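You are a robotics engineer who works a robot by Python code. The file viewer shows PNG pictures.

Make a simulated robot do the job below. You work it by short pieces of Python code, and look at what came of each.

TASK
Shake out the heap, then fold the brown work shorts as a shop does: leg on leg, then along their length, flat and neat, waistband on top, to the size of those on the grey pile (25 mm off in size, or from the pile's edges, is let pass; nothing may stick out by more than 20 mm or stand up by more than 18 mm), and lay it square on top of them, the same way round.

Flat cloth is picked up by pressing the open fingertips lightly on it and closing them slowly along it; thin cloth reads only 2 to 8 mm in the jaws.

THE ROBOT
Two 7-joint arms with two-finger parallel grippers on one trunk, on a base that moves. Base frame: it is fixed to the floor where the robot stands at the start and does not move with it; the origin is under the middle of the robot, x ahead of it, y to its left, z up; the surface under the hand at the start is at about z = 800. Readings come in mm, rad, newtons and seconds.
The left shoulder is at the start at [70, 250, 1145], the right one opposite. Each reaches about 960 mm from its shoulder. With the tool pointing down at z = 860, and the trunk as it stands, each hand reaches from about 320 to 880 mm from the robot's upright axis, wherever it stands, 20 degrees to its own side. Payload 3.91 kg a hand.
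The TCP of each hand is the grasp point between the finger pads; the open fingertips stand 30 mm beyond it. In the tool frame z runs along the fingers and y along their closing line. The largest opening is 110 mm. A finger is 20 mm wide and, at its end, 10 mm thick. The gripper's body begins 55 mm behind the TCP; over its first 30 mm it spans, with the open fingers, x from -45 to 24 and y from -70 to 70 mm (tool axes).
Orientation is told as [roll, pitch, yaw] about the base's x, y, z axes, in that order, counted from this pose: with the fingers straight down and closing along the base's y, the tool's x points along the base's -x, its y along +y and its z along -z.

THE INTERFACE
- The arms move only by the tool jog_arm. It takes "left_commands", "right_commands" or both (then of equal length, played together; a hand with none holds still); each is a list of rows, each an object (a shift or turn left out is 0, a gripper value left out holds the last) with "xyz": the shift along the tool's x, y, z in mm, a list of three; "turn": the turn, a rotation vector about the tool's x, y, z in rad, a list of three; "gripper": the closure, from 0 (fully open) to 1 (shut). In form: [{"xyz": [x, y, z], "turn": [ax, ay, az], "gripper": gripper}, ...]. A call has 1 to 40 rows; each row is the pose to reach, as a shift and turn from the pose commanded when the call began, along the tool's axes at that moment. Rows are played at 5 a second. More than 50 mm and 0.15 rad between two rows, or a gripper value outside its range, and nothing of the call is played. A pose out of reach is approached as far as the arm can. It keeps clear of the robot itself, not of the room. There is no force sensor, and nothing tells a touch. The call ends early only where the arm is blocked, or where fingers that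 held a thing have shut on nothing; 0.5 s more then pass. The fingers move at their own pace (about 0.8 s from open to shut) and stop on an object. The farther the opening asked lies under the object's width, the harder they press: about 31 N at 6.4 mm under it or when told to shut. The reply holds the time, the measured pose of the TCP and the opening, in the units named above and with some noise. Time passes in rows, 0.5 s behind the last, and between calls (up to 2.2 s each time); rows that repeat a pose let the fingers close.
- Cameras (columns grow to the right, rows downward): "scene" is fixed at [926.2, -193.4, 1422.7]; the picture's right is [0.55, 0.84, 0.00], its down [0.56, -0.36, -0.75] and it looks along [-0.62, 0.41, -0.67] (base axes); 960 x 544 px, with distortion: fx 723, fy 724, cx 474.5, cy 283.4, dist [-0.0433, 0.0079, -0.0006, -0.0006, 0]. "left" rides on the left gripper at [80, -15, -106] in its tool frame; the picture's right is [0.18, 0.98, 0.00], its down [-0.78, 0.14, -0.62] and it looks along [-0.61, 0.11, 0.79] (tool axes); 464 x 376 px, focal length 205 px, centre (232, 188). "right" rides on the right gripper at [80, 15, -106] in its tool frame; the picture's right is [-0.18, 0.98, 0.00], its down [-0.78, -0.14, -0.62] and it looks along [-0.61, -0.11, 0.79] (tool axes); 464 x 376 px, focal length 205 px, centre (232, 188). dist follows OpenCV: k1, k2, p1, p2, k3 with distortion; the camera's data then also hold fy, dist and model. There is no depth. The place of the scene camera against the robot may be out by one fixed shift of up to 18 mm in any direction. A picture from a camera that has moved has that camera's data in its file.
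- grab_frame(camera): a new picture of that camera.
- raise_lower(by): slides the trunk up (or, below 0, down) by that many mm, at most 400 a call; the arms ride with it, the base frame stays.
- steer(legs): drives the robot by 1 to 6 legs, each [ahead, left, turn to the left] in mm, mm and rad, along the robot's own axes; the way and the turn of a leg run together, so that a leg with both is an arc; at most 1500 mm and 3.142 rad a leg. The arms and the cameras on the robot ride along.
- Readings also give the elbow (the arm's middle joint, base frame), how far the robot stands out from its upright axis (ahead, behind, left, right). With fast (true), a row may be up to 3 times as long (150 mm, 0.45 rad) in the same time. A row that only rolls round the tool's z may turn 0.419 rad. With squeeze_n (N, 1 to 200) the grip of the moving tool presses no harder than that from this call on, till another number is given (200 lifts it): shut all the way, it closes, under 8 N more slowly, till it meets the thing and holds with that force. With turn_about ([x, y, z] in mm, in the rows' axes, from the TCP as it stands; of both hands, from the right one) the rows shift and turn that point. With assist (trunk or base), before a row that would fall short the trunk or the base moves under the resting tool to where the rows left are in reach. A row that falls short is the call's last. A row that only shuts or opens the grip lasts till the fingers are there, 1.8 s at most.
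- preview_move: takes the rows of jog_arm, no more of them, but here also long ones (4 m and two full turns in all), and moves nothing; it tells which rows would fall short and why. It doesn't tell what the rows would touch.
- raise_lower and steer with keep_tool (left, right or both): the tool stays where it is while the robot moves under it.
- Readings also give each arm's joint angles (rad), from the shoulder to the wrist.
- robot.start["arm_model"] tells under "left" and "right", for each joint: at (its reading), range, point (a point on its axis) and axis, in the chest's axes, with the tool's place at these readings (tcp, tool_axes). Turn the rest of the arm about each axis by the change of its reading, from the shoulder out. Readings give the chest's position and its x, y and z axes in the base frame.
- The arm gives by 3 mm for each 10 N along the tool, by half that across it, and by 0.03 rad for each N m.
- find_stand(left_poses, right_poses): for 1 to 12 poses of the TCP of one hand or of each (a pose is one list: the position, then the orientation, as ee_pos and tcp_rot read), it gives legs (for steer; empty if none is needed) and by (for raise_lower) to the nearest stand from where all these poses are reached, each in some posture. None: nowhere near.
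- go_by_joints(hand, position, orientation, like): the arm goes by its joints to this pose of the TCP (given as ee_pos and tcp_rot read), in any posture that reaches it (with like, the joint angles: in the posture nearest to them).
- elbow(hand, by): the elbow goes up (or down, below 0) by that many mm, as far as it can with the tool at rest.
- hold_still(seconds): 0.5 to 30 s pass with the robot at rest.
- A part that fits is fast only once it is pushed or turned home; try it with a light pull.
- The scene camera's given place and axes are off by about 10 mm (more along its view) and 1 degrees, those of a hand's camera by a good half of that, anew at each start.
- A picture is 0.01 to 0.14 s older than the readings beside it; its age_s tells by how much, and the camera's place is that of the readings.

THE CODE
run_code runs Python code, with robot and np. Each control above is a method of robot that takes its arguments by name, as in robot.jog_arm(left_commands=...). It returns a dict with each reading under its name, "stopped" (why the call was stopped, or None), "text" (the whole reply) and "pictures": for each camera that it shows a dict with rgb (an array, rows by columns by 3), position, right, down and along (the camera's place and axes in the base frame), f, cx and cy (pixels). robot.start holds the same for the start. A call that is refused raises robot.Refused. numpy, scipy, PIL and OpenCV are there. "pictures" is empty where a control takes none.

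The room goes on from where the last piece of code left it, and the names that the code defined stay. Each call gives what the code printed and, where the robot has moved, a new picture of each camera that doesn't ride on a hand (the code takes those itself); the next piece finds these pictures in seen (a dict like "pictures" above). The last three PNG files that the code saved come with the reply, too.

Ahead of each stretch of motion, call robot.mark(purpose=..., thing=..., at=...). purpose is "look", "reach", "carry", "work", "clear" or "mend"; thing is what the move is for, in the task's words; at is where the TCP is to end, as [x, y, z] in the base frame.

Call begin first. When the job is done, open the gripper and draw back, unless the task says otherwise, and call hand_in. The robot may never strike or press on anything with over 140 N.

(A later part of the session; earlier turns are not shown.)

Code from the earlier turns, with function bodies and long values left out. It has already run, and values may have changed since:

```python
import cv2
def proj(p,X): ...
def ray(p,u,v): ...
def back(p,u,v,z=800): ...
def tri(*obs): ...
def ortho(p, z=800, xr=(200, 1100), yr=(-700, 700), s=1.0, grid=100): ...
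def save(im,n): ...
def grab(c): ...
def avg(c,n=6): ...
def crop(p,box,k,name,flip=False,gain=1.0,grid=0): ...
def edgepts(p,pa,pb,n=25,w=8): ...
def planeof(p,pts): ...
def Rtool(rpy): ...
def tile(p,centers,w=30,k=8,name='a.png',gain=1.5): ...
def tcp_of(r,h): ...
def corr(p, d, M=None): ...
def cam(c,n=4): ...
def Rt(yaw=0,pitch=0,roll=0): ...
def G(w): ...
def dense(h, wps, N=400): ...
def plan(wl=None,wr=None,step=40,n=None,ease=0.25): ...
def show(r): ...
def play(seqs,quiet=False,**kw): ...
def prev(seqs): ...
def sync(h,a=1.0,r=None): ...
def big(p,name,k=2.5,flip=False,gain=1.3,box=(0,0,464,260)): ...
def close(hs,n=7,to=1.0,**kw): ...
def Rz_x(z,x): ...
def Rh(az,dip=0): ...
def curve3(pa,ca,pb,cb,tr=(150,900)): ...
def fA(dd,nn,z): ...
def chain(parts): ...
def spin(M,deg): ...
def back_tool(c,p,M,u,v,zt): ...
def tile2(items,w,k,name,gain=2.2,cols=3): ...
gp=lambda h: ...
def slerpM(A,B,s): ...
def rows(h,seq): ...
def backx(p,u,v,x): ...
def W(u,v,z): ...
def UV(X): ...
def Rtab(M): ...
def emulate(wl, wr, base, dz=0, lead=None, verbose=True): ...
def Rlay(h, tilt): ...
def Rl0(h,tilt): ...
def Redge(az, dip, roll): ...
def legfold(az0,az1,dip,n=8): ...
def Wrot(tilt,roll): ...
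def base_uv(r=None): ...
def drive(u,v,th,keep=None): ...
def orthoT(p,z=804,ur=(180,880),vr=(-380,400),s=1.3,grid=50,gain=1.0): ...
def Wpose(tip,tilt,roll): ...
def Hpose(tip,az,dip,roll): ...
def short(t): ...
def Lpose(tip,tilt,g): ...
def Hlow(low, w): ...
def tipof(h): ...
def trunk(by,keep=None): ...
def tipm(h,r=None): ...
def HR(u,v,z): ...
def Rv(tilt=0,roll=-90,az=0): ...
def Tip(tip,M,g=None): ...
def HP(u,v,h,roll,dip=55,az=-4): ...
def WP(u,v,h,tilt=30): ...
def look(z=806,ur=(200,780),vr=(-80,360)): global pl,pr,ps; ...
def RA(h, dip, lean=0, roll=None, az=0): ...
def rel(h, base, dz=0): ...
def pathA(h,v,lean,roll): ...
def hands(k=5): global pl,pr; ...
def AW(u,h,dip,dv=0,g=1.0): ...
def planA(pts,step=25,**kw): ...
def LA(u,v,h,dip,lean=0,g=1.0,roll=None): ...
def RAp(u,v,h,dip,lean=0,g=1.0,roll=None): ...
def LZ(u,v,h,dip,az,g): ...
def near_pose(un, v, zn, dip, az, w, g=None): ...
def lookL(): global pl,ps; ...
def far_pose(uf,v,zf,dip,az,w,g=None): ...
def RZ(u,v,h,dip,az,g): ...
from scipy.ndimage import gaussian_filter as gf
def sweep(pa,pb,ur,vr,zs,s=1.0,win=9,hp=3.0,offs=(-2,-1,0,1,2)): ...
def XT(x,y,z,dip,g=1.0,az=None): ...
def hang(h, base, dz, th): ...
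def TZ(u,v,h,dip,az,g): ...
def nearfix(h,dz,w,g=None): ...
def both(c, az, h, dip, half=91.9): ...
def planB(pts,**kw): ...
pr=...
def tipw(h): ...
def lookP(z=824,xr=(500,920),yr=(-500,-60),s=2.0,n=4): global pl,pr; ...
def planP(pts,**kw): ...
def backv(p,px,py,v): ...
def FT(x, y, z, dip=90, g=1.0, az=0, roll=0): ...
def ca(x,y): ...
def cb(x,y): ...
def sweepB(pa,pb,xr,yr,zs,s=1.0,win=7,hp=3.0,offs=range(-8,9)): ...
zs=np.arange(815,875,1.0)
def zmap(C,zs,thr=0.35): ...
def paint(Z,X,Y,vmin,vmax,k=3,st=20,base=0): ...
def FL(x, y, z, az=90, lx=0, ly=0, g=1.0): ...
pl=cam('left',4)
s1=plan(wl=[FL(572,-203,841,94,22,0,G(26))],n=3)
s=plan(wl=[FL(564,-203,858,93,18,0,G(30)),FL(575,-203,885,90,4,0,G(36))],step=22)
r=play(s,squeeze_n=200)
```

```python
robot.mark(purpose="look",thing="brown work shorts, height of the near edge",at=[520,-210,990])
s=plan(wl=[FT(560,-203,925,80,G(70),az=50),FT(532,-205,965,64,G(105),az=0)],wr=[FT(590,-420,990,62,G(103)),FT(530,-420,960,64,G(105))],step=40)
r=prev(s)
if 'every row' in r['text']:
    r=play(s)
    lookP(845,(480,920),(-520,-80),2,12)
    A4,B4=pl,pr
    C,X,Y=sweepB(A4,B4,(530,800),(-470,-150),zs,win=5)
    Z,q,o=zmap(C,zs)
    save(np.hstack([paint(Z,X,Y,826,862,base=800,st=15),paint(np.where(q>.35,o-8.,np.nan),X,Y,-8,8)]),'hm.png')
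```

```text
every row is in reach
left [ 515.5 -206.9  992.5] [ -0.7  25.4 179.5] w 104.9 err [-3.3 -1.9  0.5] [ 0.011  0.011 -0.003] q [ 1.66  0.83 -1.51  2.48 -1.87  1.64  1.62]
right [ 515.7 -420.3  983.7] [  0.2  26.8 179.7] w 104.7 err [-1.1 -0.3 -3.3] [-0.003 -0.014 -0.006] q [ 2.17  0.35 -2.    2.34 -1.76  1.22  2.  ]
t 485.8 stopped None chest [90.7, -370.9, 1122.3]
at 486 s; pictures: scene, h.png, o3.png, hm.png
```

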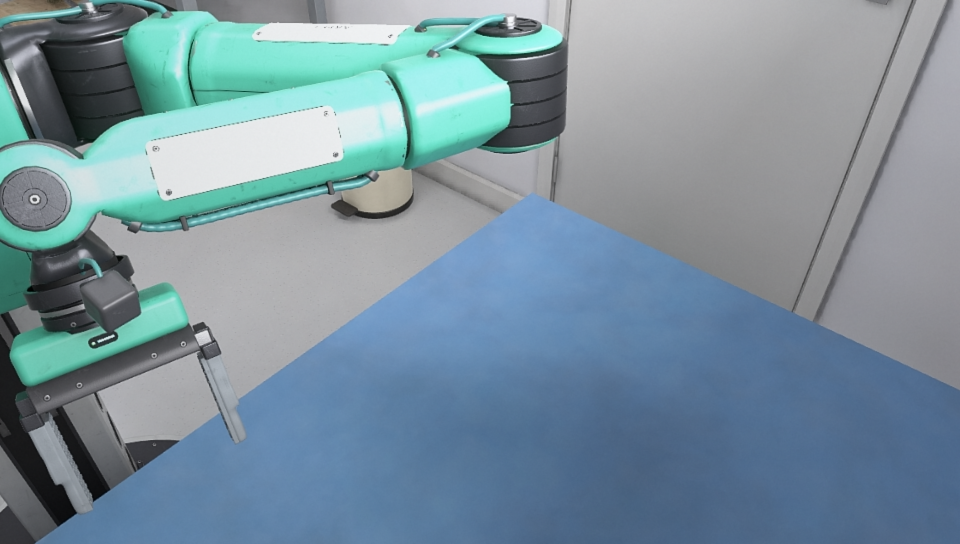

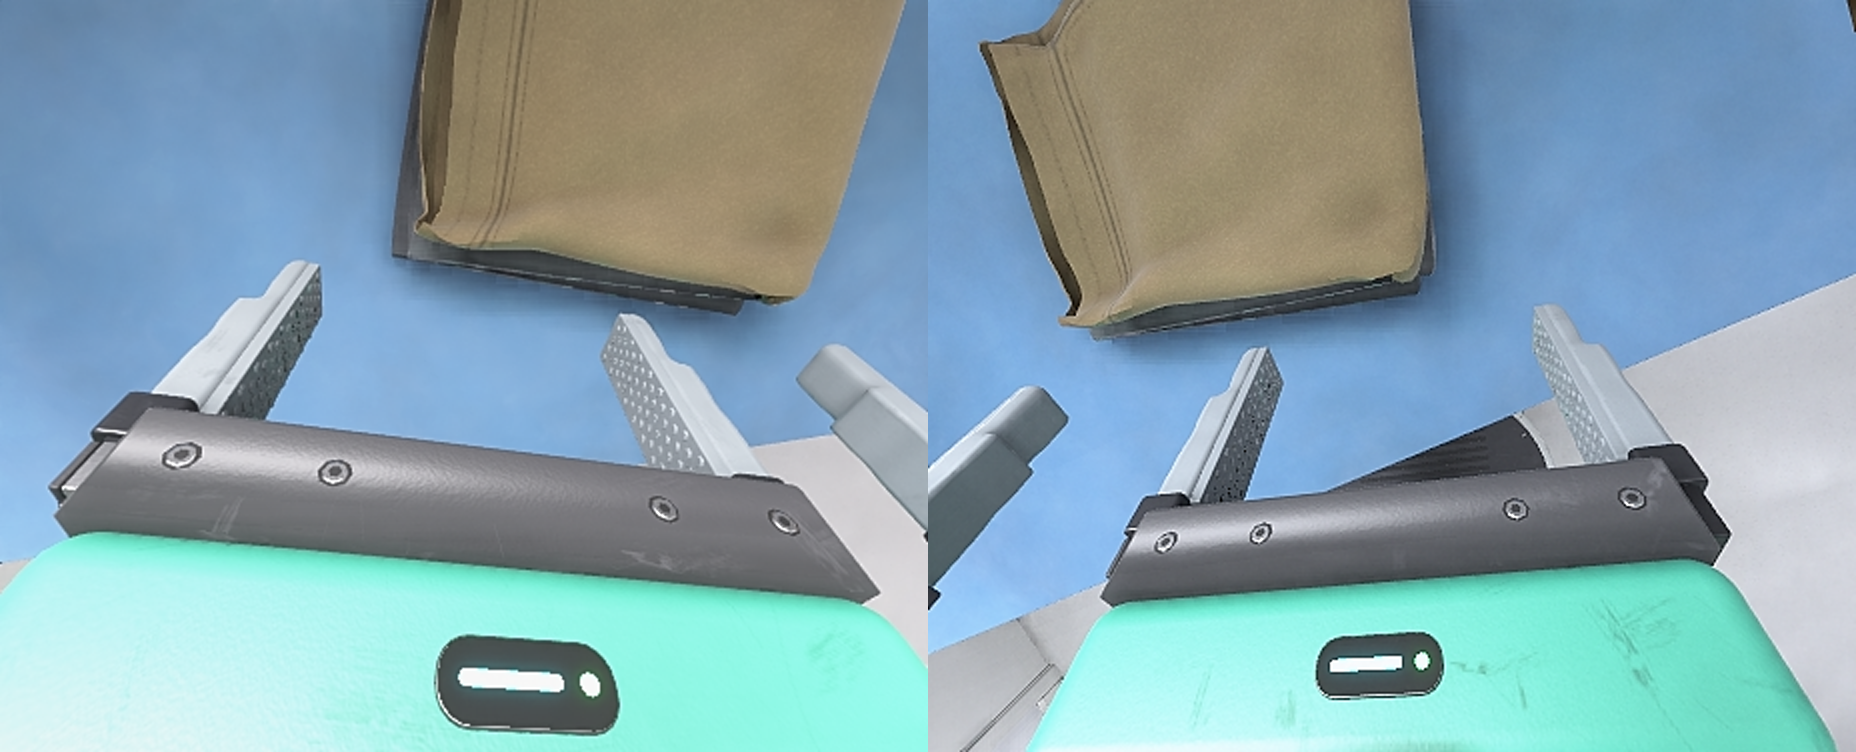

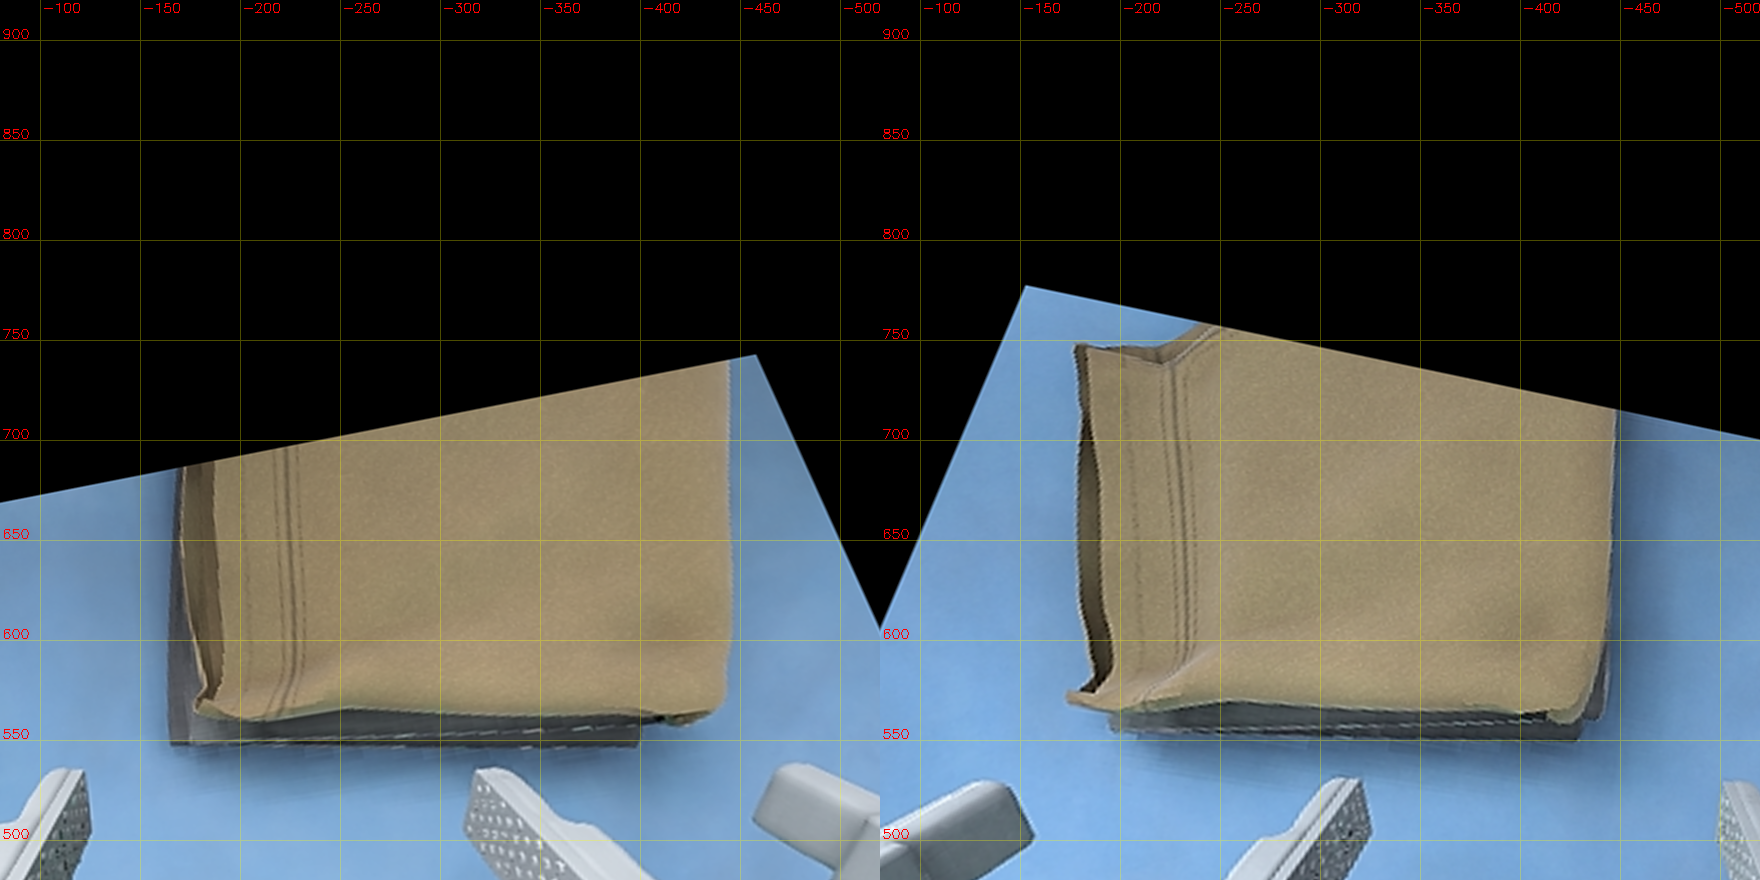

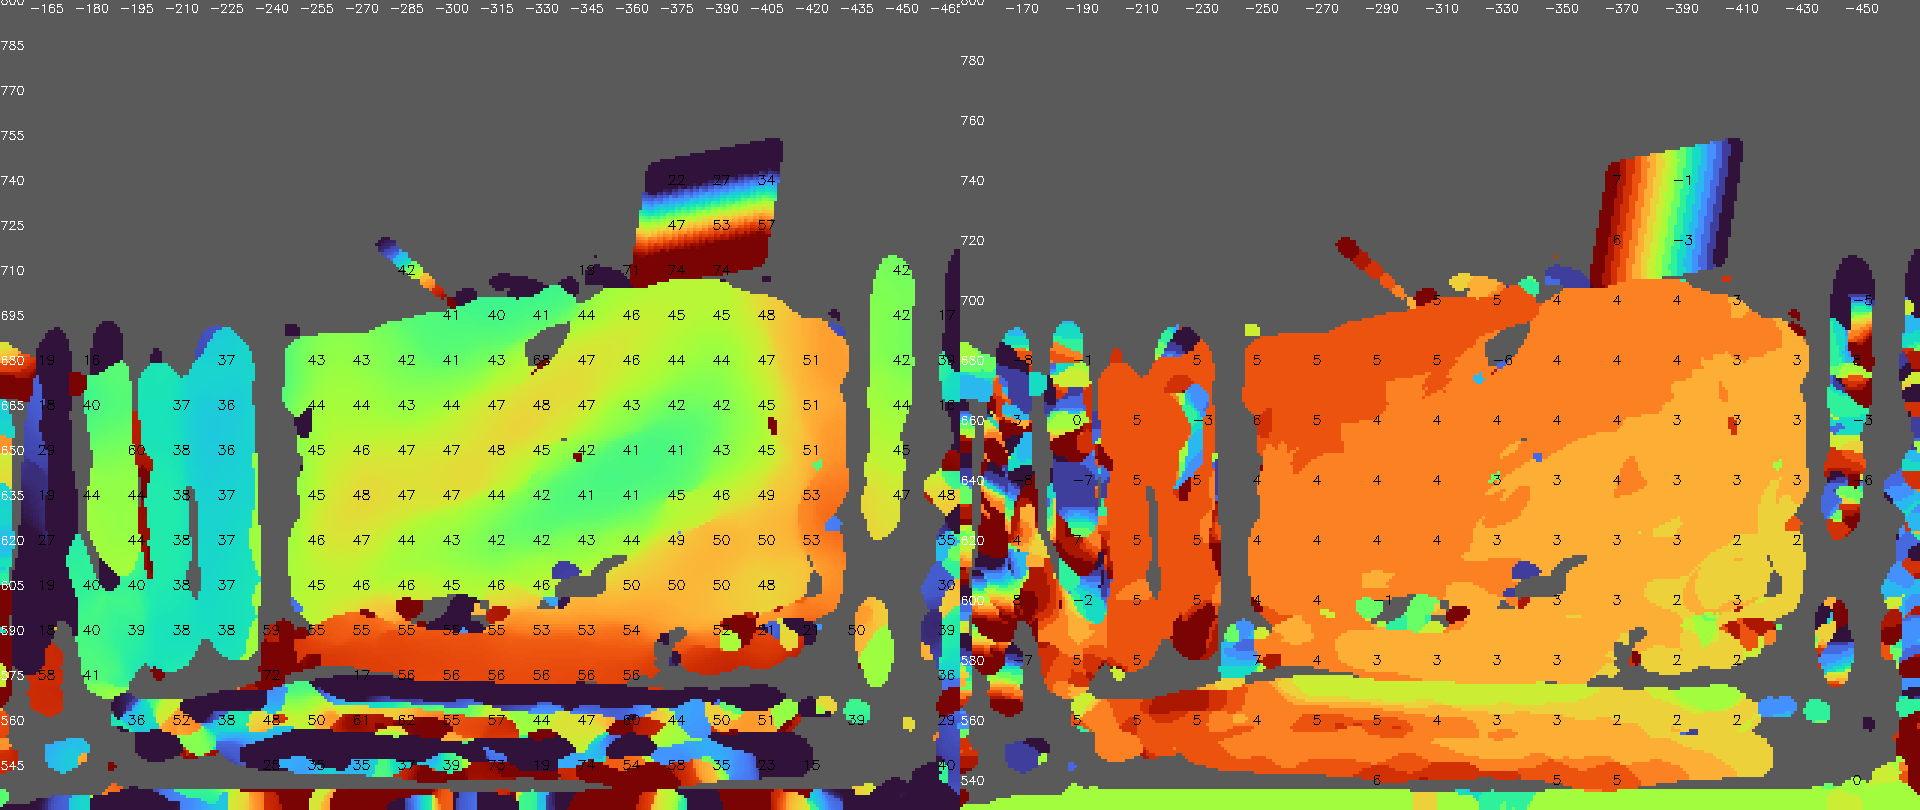

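```python
def brownmask(p):
    a=p['rgb'].astype(np.float32); m=(a[...,0]>a[...,2]+8)&(a[...,0]>70)
    return cv2.erode(m.astype(np.uint8),np.ones((3,3),np.uint8)).astype(np.float32)
def tex(p,hp=1.6):
    g=np.log(p['rgb'].astype(np.float32).mean(2)+5); m=brownmask(p)
    lo=gf(g*m,hp)/(gf(m,hp)+1e-4); d=(g-lo)*m
    sd=np.sqrt(gf(d*d,2.5)/(gf(m,2.5)+1e-4)+1e-6)
    return (np.clip(d/sd,-2.5,2.5)*m).astype(np.float32),m
def stereo(pa,pb,xr,yr,zs,off,win=4):
    xs=np.arange(xr[1],xr[0],-1.); ys=np.arange(yr[1],yr[0],-1.); Y,X=np.meshgrid(ys,xs)
    (ta,ma),(tb,mb)=tex(pa),tex(pb); O=off(X,Y); C=np.zeros((1,len(zs))+X.shape,np.float32)
    for j,z in enumerate(zs):
        ua=proj(pa,np.stack([X-O/2,Y,np.full_like(X,z)],-1)).astype(np.float32); ub=proj(pb,np.stack([X+O/2,Y,np.full_like(X,z)],-1)).astype(np.float32)
        A=gf(cv2.remap(ta,ua[...,0],ua[...,1],cv2.INTER_CUBIC),0.6); B=gf(cv2.remap(tb,ub[...,0],ub[...,1],cv2.INTER_CUBIC),0.6)
        w=cv2.remap(ma,ua[...,0],ua[...,1],cv2.INTER_LINEAR)*cv2.remap(mb,ub[...,0],ub[...,1],cv2.INTER_LINEAR)
        C[0,j]=gf(A*B,win)/np.sqrt((gf(A*A,win)+.03)*(gf(B*B,win)+.03))*(w>0.5)
    return C,X,Y
def fitoff(C,X,Y,m,o0=-8):
    Co=C.max(1); o=np.clip(Co.argmax(0),1,Co.shape[0]-2); I,J=np.indices(o.shape)
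    a,b,c=Co[o-1,I,J],Co[o,I,J],Co[o+1,I,J]; of=o+o0+np.clip(0.5*(a-c)/(a-2*b+c-1e-9),-1,1)
    m=m&(b>0.45); A=np.c_[np.ones(m.sum()),X[m]-650,Y[m]+310]; w=np.ones(m.sum(),bool)
    for _ in range(4):
        k=np.linalg.lstsq(A[w],of[m][w],rcond=None)[0]; w=np.abs(A@k-of[m])<0.8
    print('offset',k.round(4),w.mean()); return lambda X,Y:k[0]+k[1]*(X-650)+k[2]*(Y+310)
off=fitoff(C,X,Y,(X>580)&(X<690)&(Y<-255)&(Y>-425))
C2,X2,Y2=stereo(A4,B4,(545,705),(-460,-160),zs,off,win=4)
Z2,q2,_=zmap(C2,zs,0.35)
save(paint(Z2,X2,Y2,826,866,k=6,base=800,st=8),'hm.png')
crop(A4,(190,80,420,170),8,'ca.png',grid=10); crop(B4,(55,100,270,180),8,'cb.png',grid=10)
```

```text
offset [4.04  0.015 0.011] 0.9919918561248727
at 486 s; pictures: hm.png, ca.png, cb.png
```

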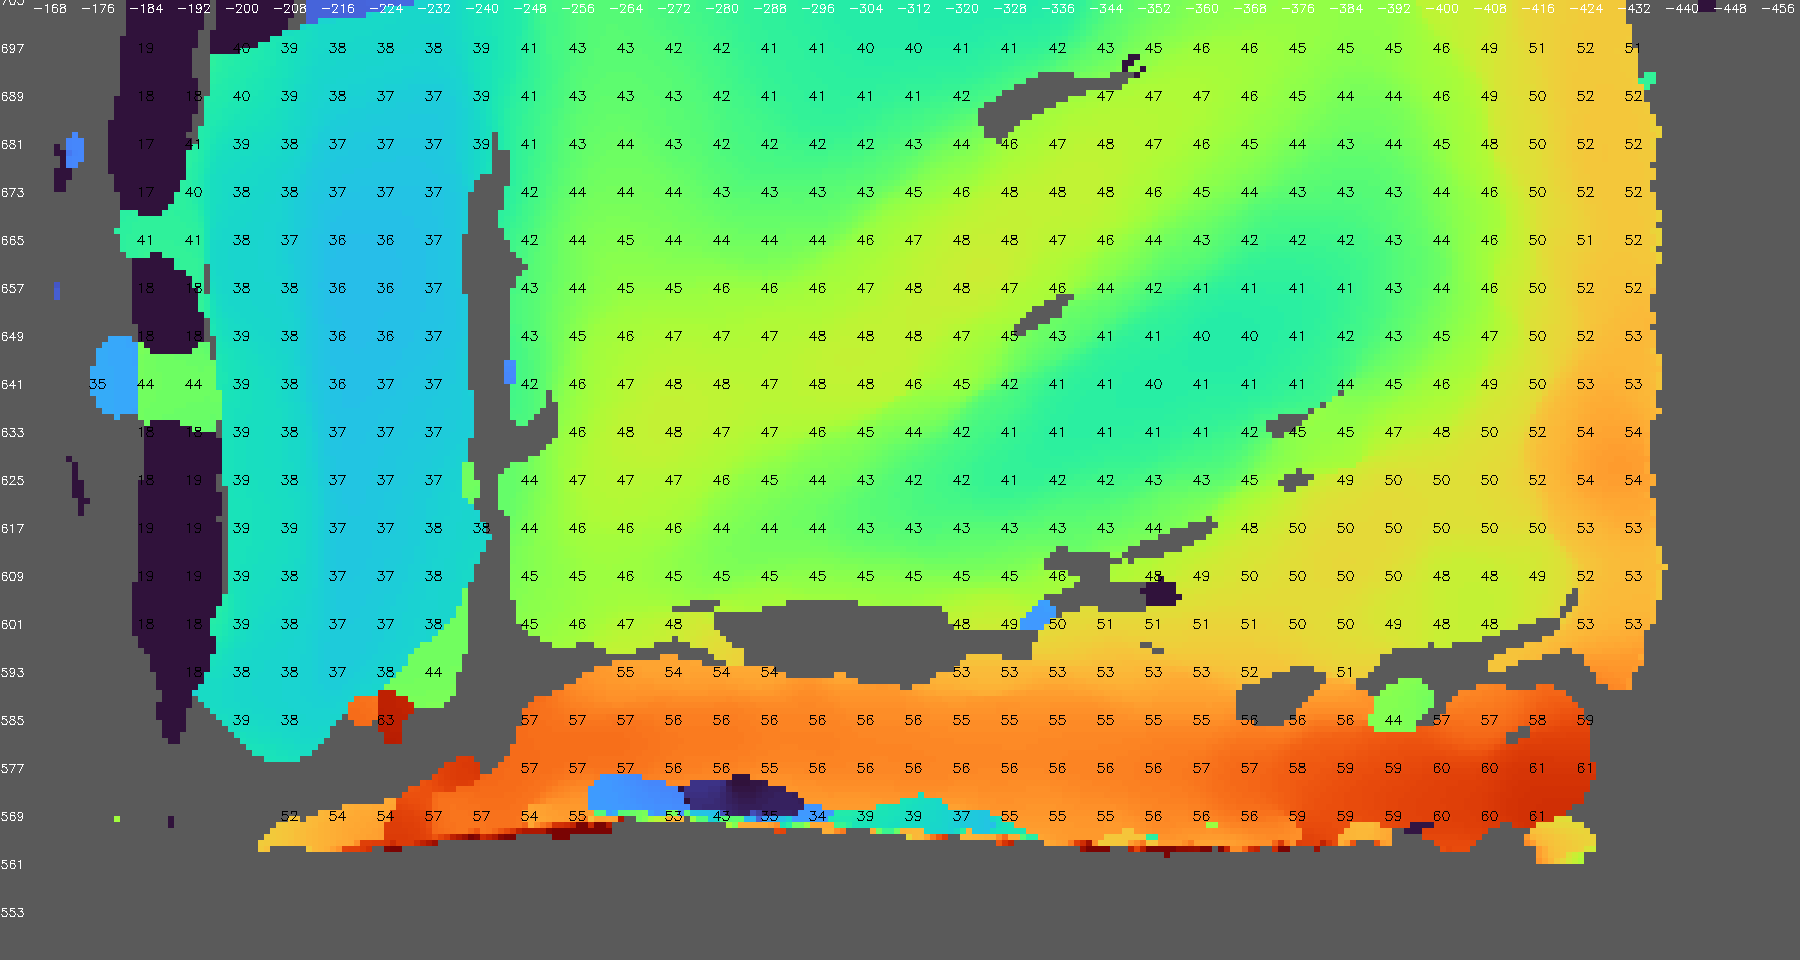

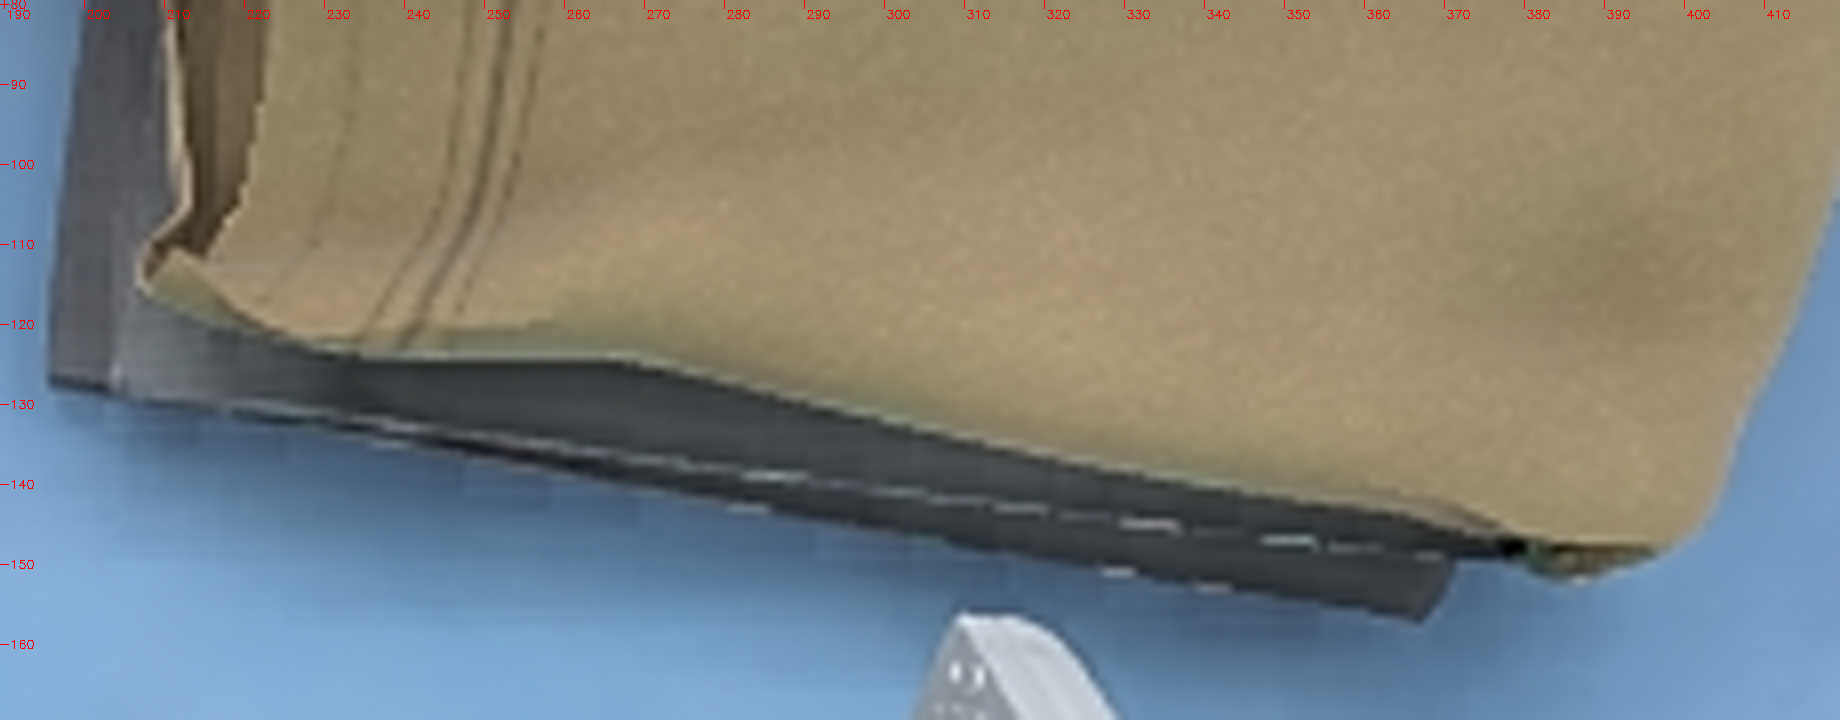

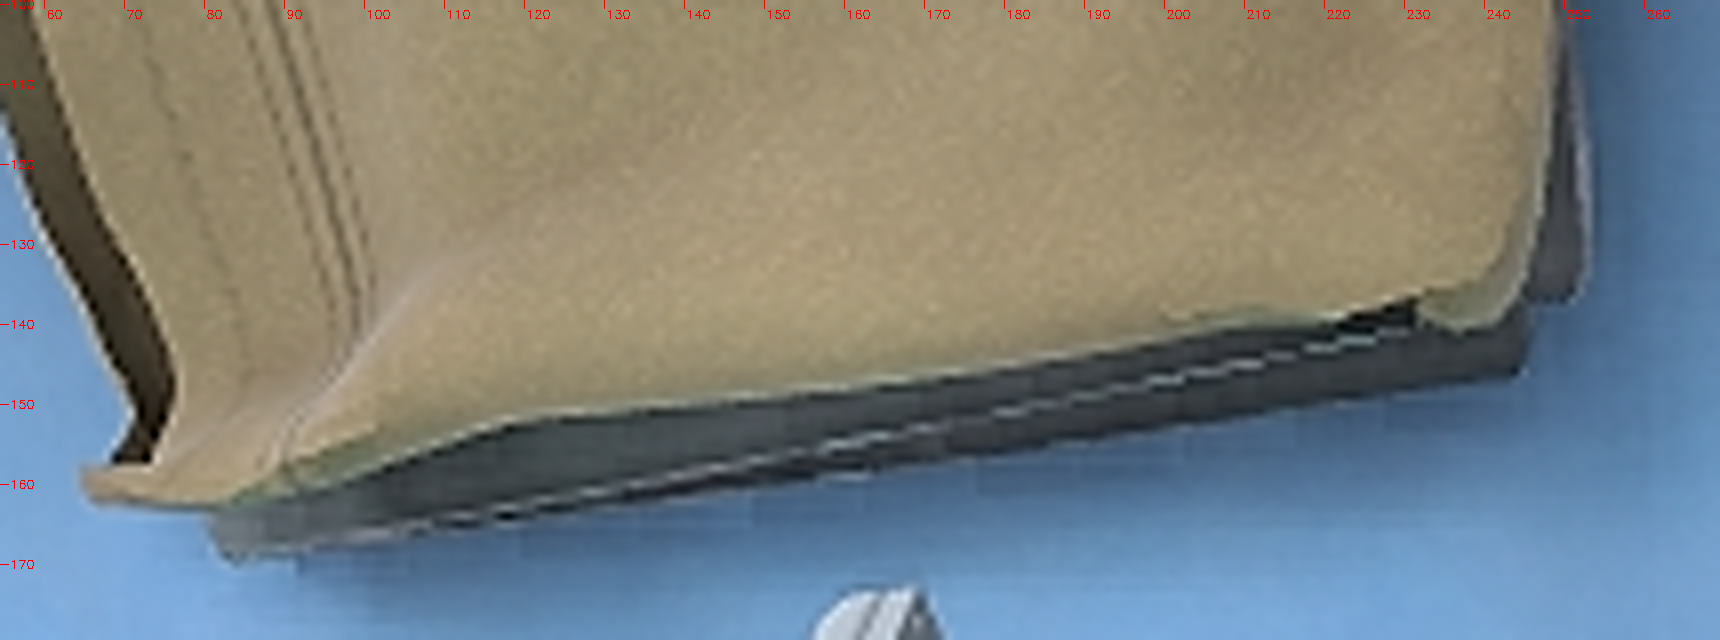

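```python
robot.mark(purpose="work",thing="brown work shorts, pat the near edge flat",at=[570,-204,862])
parts=[dict(wl=[FT(562,-203,905,82,G(40)),FT(571,-203,866,90,G(18))],wr=[FT(563,-415,908,82,G(40)),FT(573,-415,872,90,G(14))],step=36),
       dict(wl=[FT(571,-203,830,90,G(18))],wr=[FT(573,-415,838,90,G(14))],step=8)]
sqs,ok=chain(parts)
if ok:
    s={h:sqs[0][h]+sqs[1][h] for h in sqs[0]}
    r=play(s); print(tipw('left'),tipw('right')); hands()
```

```text
every row is in reach
left [ 566.  -204.2  866.1] [ -0.7  -0.2 179.6] w 18.1 err [-5.  -1.2  6.1] [ 0.012  0.004 -0.007] q [ 1.44  0.78 -1.6   2.09 -1.72  1.52  1.31]
right [ 572.7 -415.2  871.6] [  0.1   1.3 179.5] w 13.8 err [-0.3 -0.2  3.6] [-0.002 -0.022 -0.009] q [ 1.87  0.36 -2.08  1.96 -1.47  1.1   1.52]
t 489.3 stopped None chest [88.8, -371.4, 1122.8]
[ 565.882 -203.839  836.102] [ 573.359 -415.266  841.607]
at 489 s; pictures: scene, h.png
```

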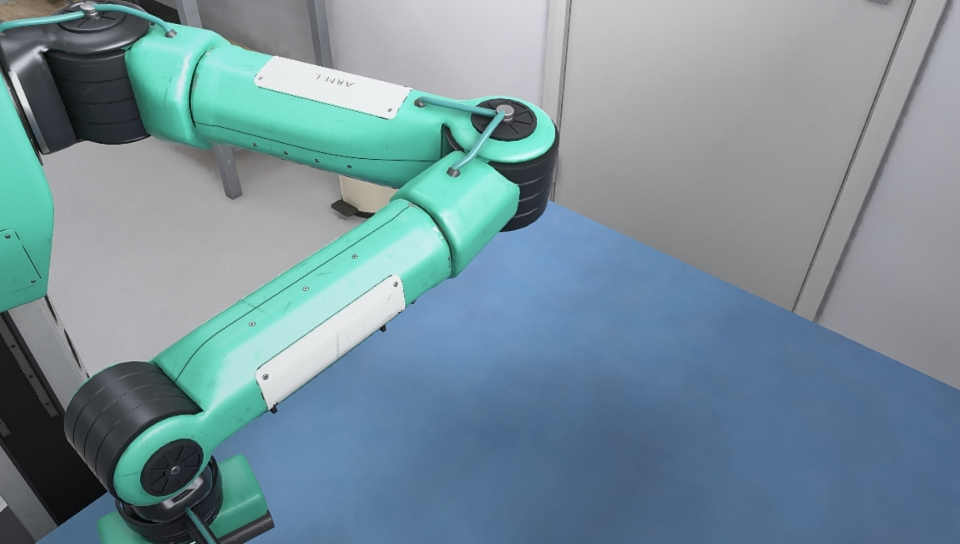

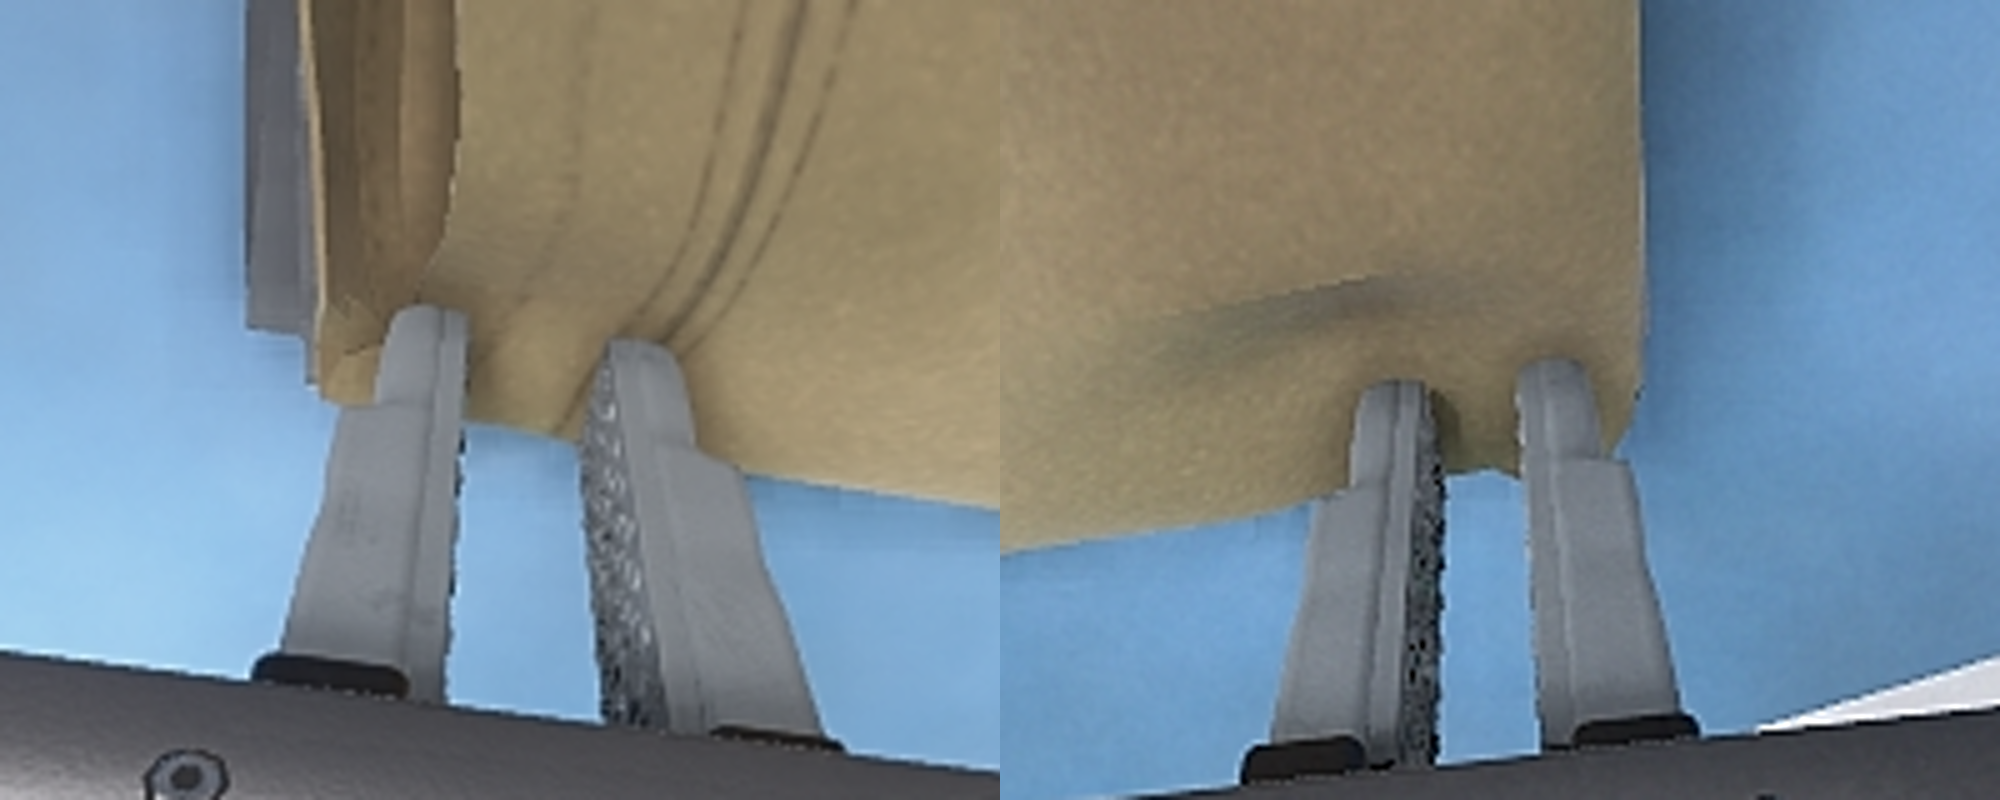

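```python
parts=[dict(wl=[FT(571,-203,866,90,G(18)),FT(571,-185,885,90,G(26))],wr=[FT(573,-415,868,90,G(14)),FT(573,-383,876,90,G(24)),FT(573,-352,866,90,G(28))],step=22),
       dict(wr=[FT(573,-352,837,90,G(28))],step=9)]
sqs,ok=chain(parts)
if ok:
    play(sqs[0],quiet=True); r=play(sqs[1]); print(tipw('right'))
    parts=[dict(wl=[FT(573,-195,885,90,G(28)),FT(576,-240,880,90,G(28)),FT(577,-273,866,90,G(28))],wr=[FT(573,-352,868,90,G(28)),FT(560,-415,905,82,G(50)),FT(540,-445,945,70,G(100))],step=28),
           dict(wl=[FT(577,-273,835,90,G(28))],step=9)]
    sqs,ok=chain(parts)
    if ok:
        play(sqs[0],quiet=True); r=play(sqs[1]); print(tipw('left'))
        robot.mark(purpose="look",thing="brown work shorts, height of the near edge",at=[520,-205,990])
        s=plan(wl=[FT(577,-273,868,90,G(28)),FT(555,-225,920,78,G(70)),FT(532,-205,965,64,G(105))],wr=[FT(540,-445,947,70,G(100)),FT(535,-435,953,67,G(103)),FT(530,-420,960,64,G(105))],step=36)
        r=play(s)
        lookP(845,(480,920),(-520,-80),2,12)
        A5,B5=pl,pr
        C,X,Y=sweepB(A5,B5,(570,700),(-440,-240),zs,win=5)
        off=fitoff(C,X,Y,(X>580)&(X<690)&(Y<-255)&(Y>-425))
        C2,X2,Y2=stereo(A5,B5,(545,705),(-460,-160),zs,off,win=4)
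        Z3,q2,_=zmap(C2,zs,0.35)
        save(paint(Z3,X2,Y2,826,866,k=6,base=800,st=8),'hm.png')
```

```text
every row is in reach
left [ 565.9 -186.8  915.6] [ -0.8  -0.5 179.7] w 24.3 err [-5.1 -1.8  0.6] [ 0.014  0.009 -0.006] q [ 1.52  0.83 -1.56  2.12 -1.61  1.58  1.28]
right [ 573.  -353.1  869.8] [  0.1   0.7 179.5] w 27.1 err [ 0.  -1.1  2.8] [-0.002 -0.012 -0.009] q [ 1.85  0.21 -2.04  1.86 -1.42  1.12  1.56]
t 493.1 stopped None chest [90.0, -371.0, 1122.5]
[ 573.359 -353.163  839.802]
every row is in reach
left [ 571.6 -274.7  867.2] [ -0.7  -0.5 179.6] w 27.3 err [-5.4 -1.7  2.2] [ 0.012  0.009 -0.008] q [ 1.45  0.59 -1.61  2.01 -1.7   1.53  1.42]
right [ 528.2 -445.8  970.1] [ -0.1  20.8 179.5] w 99.9 err [-1.5 -0.8 -3.1] [ 0.002 -0.014 -0.008] q [ 2.14  0.44 -2.05  2.31 -1.7   1.16  1.86]
t 497.6 stopped None chest [90.6, -371.4, 1122.7]
[ 571.333 -274.338  837.203]
left [ 515.9 -206.8  992.4] [ -0.5  25.4 179.6] w 105.2 err [-2.9 -1.8  0.4] [ 0.008  0.011 -0.003] q [ 1.67  0.83 -1.51  2.48 -1.87  1.64  1.62]
right [ 515.6 -420.1  983.7] [  0.1  26.6 179.6] w 105.9 err [-1.2 -0.1 -3.3] [-0.002 -0.011 -0.007] q [ 2.18  0.35 -2.01  2.34 -1.75  1.2   2.  ]
t 499.7 stopped None chest [90.9, -371.1, 1121.6]
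offset [3.871 0.014 0.011] 0.9979389483065954
at 500 s; pictures: scene, h.png, o3.png, hm.png
```

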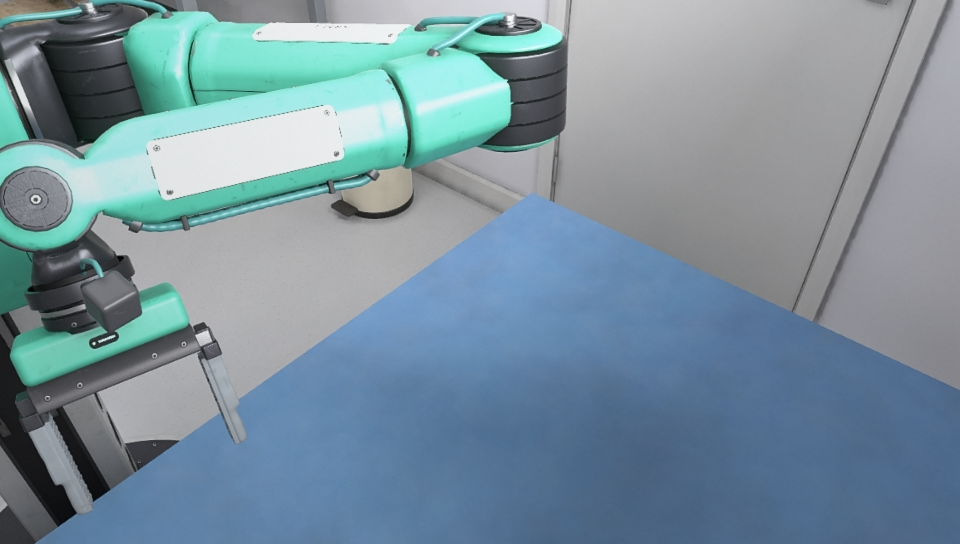

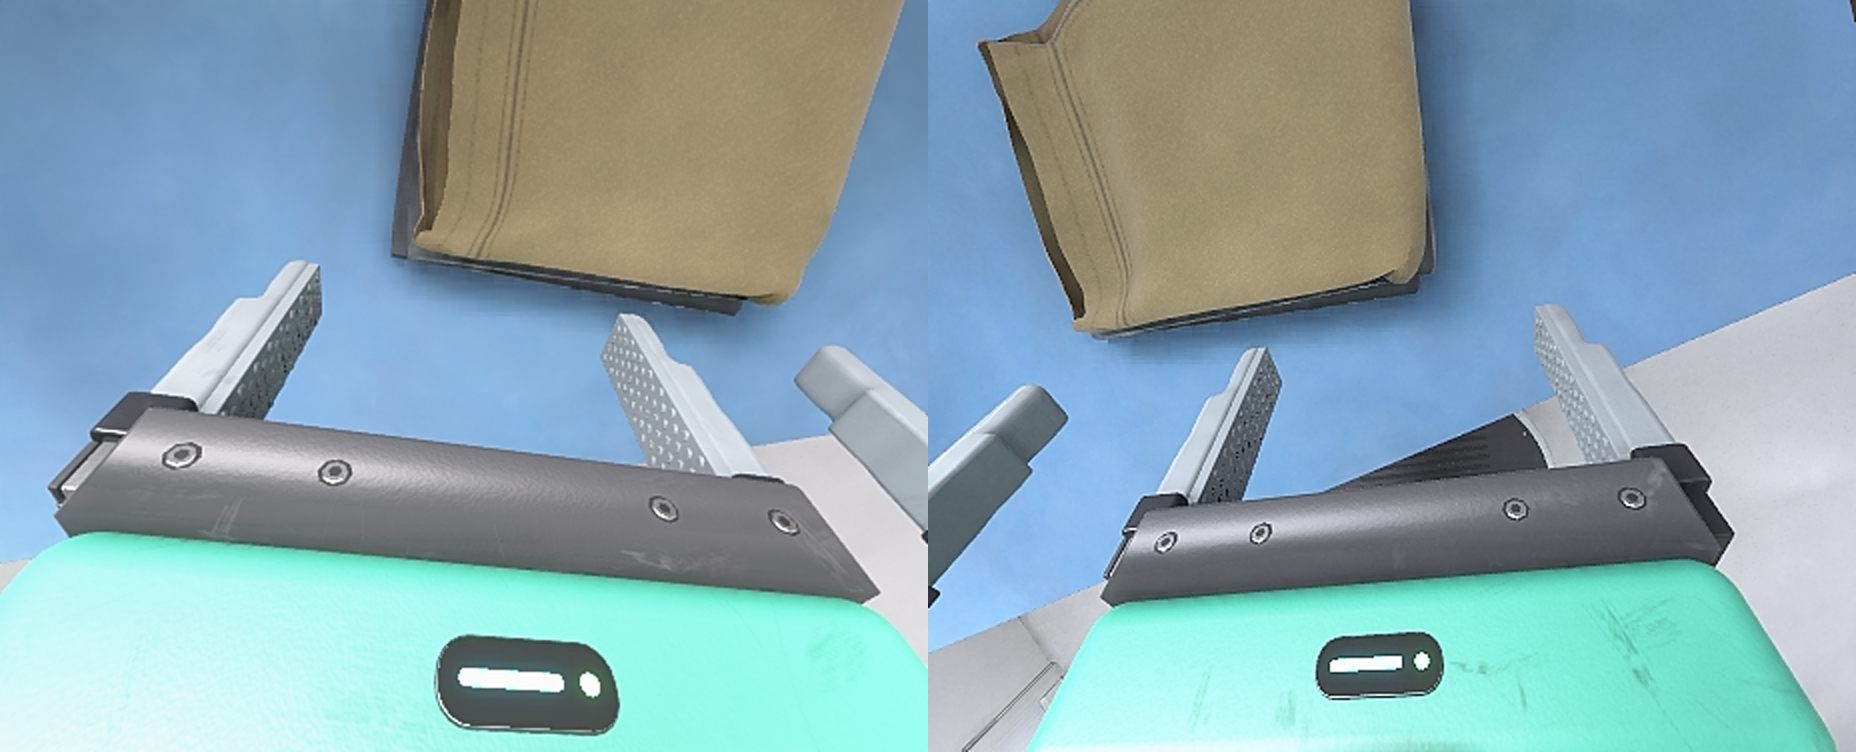

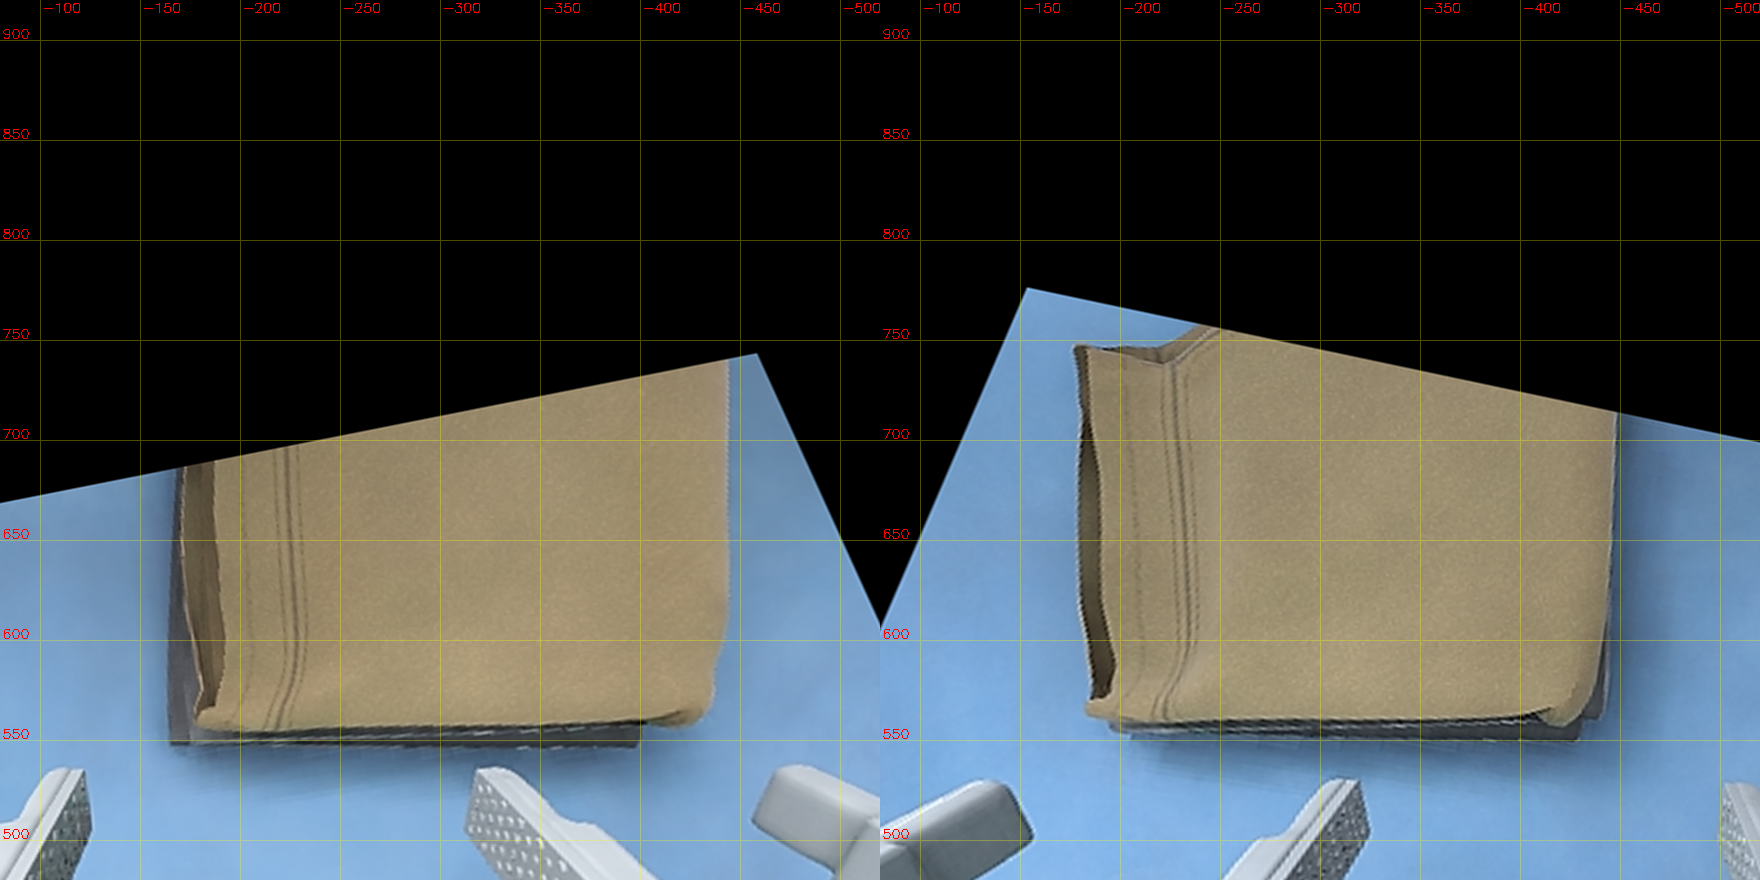

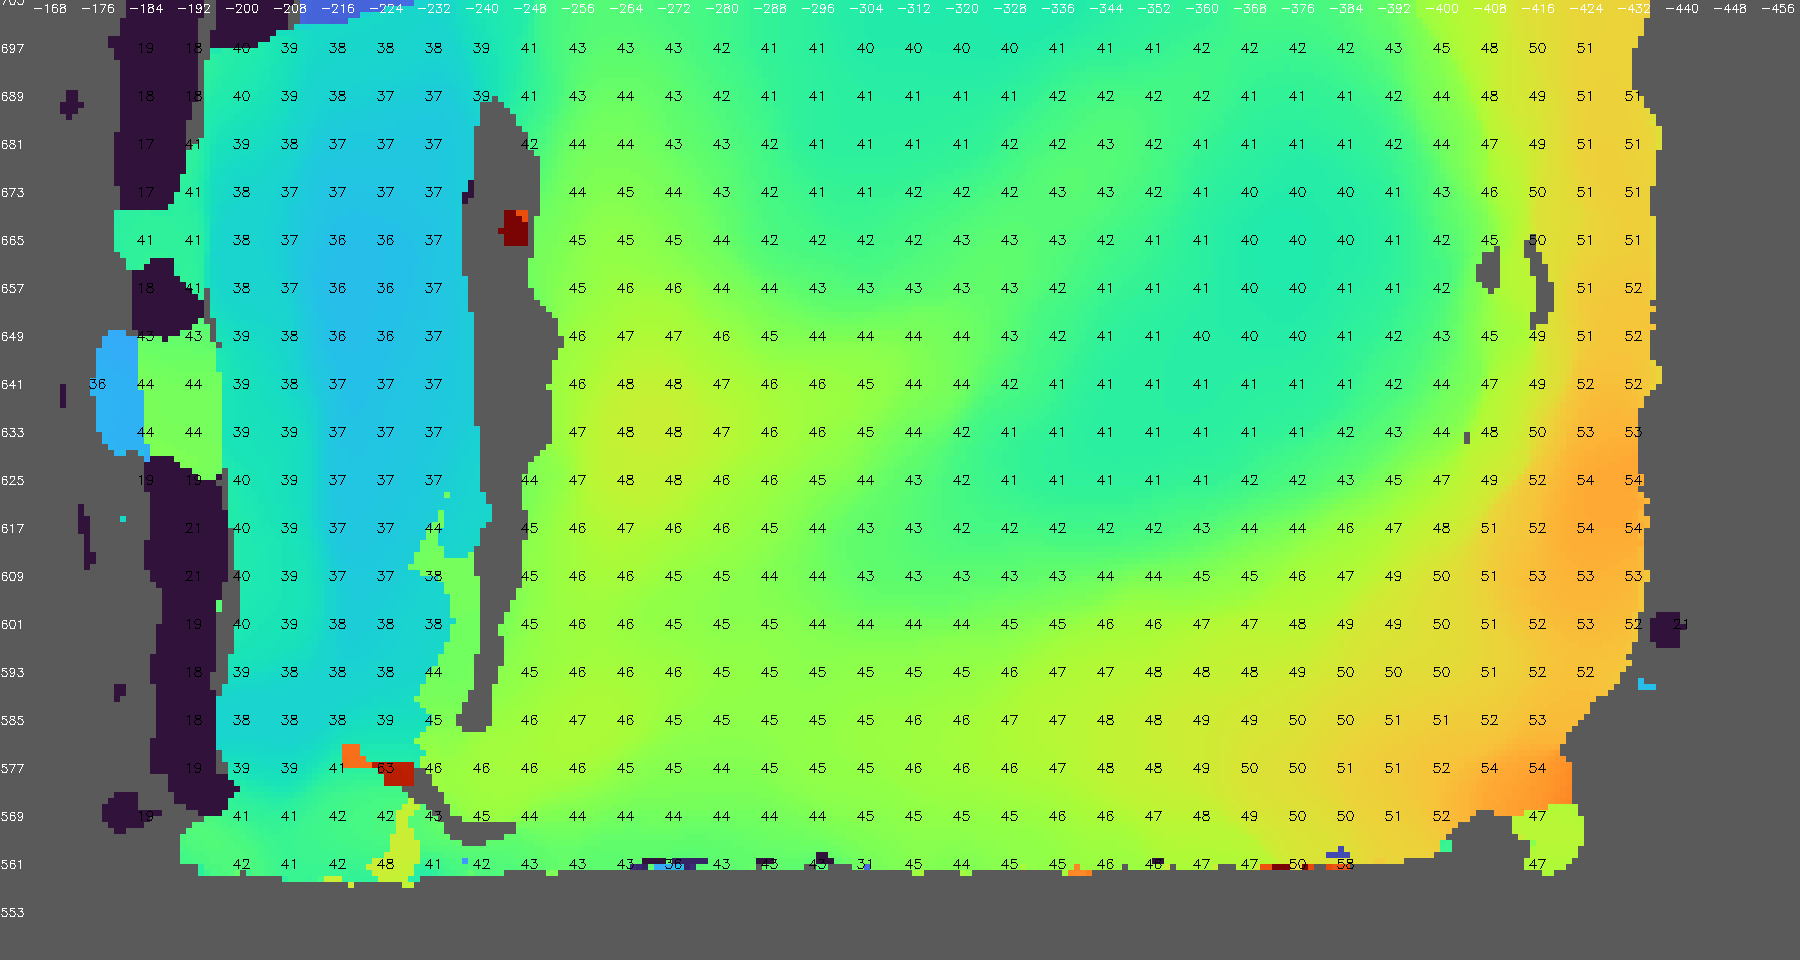

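```python
robot.mark(purpose="work",thing="brown work shorts, pat the length fold flat",at=[810,-433,868])
yf=-431
def RP(x,z,w=28,y=None): return FT(x,yf if y is None else y,z,90,G(w),az=-90)
parts=[dict(wr=[FT(585,-427,905,82,G(55),az=-60),RP(609,866)],step=40),dict(wr=[RP(609,837)],step=9)]
xp=609
for x,w,y in ((684,28,-433),(758,28,-433),(809,6,-432)):
    parts+=[dict(wr=[RP(xp,862,28,parts[-1].get('_y')),RP((xp+x)/2,872,(28+w)/2,y),RP(x,862,w,y)],step=26),dict(wr=[RP(x,837,w,y)],step=9)]
    xp=x
sqs,ok=chain(parts)
if ok:
    for i in range(0,len(sqs),2):
        r=play({'right':sqs[i]['right']+sqs[i+1]['right']},quiet=True); print(tipw('right').round(1),r['stopped'],r['t'])
        if r['stopped']: break
    pr=cam('right',4); save(cv2.resize(pr['rgb'],None,fx=3,fy=3,interpolation=cv2.INTER_CUBIC),'h.png')
```

```text
every row is in reach
[ 610.3 -431.7  841.7] None 504.5
[ 685.9 -433.3  843. ] None 506.9
[ 758.6 -434.5  843.5] None 509.4
[ 810.5 -433.5  842.2] None 511.5
at 512 s; pictures: scene, h.png
```

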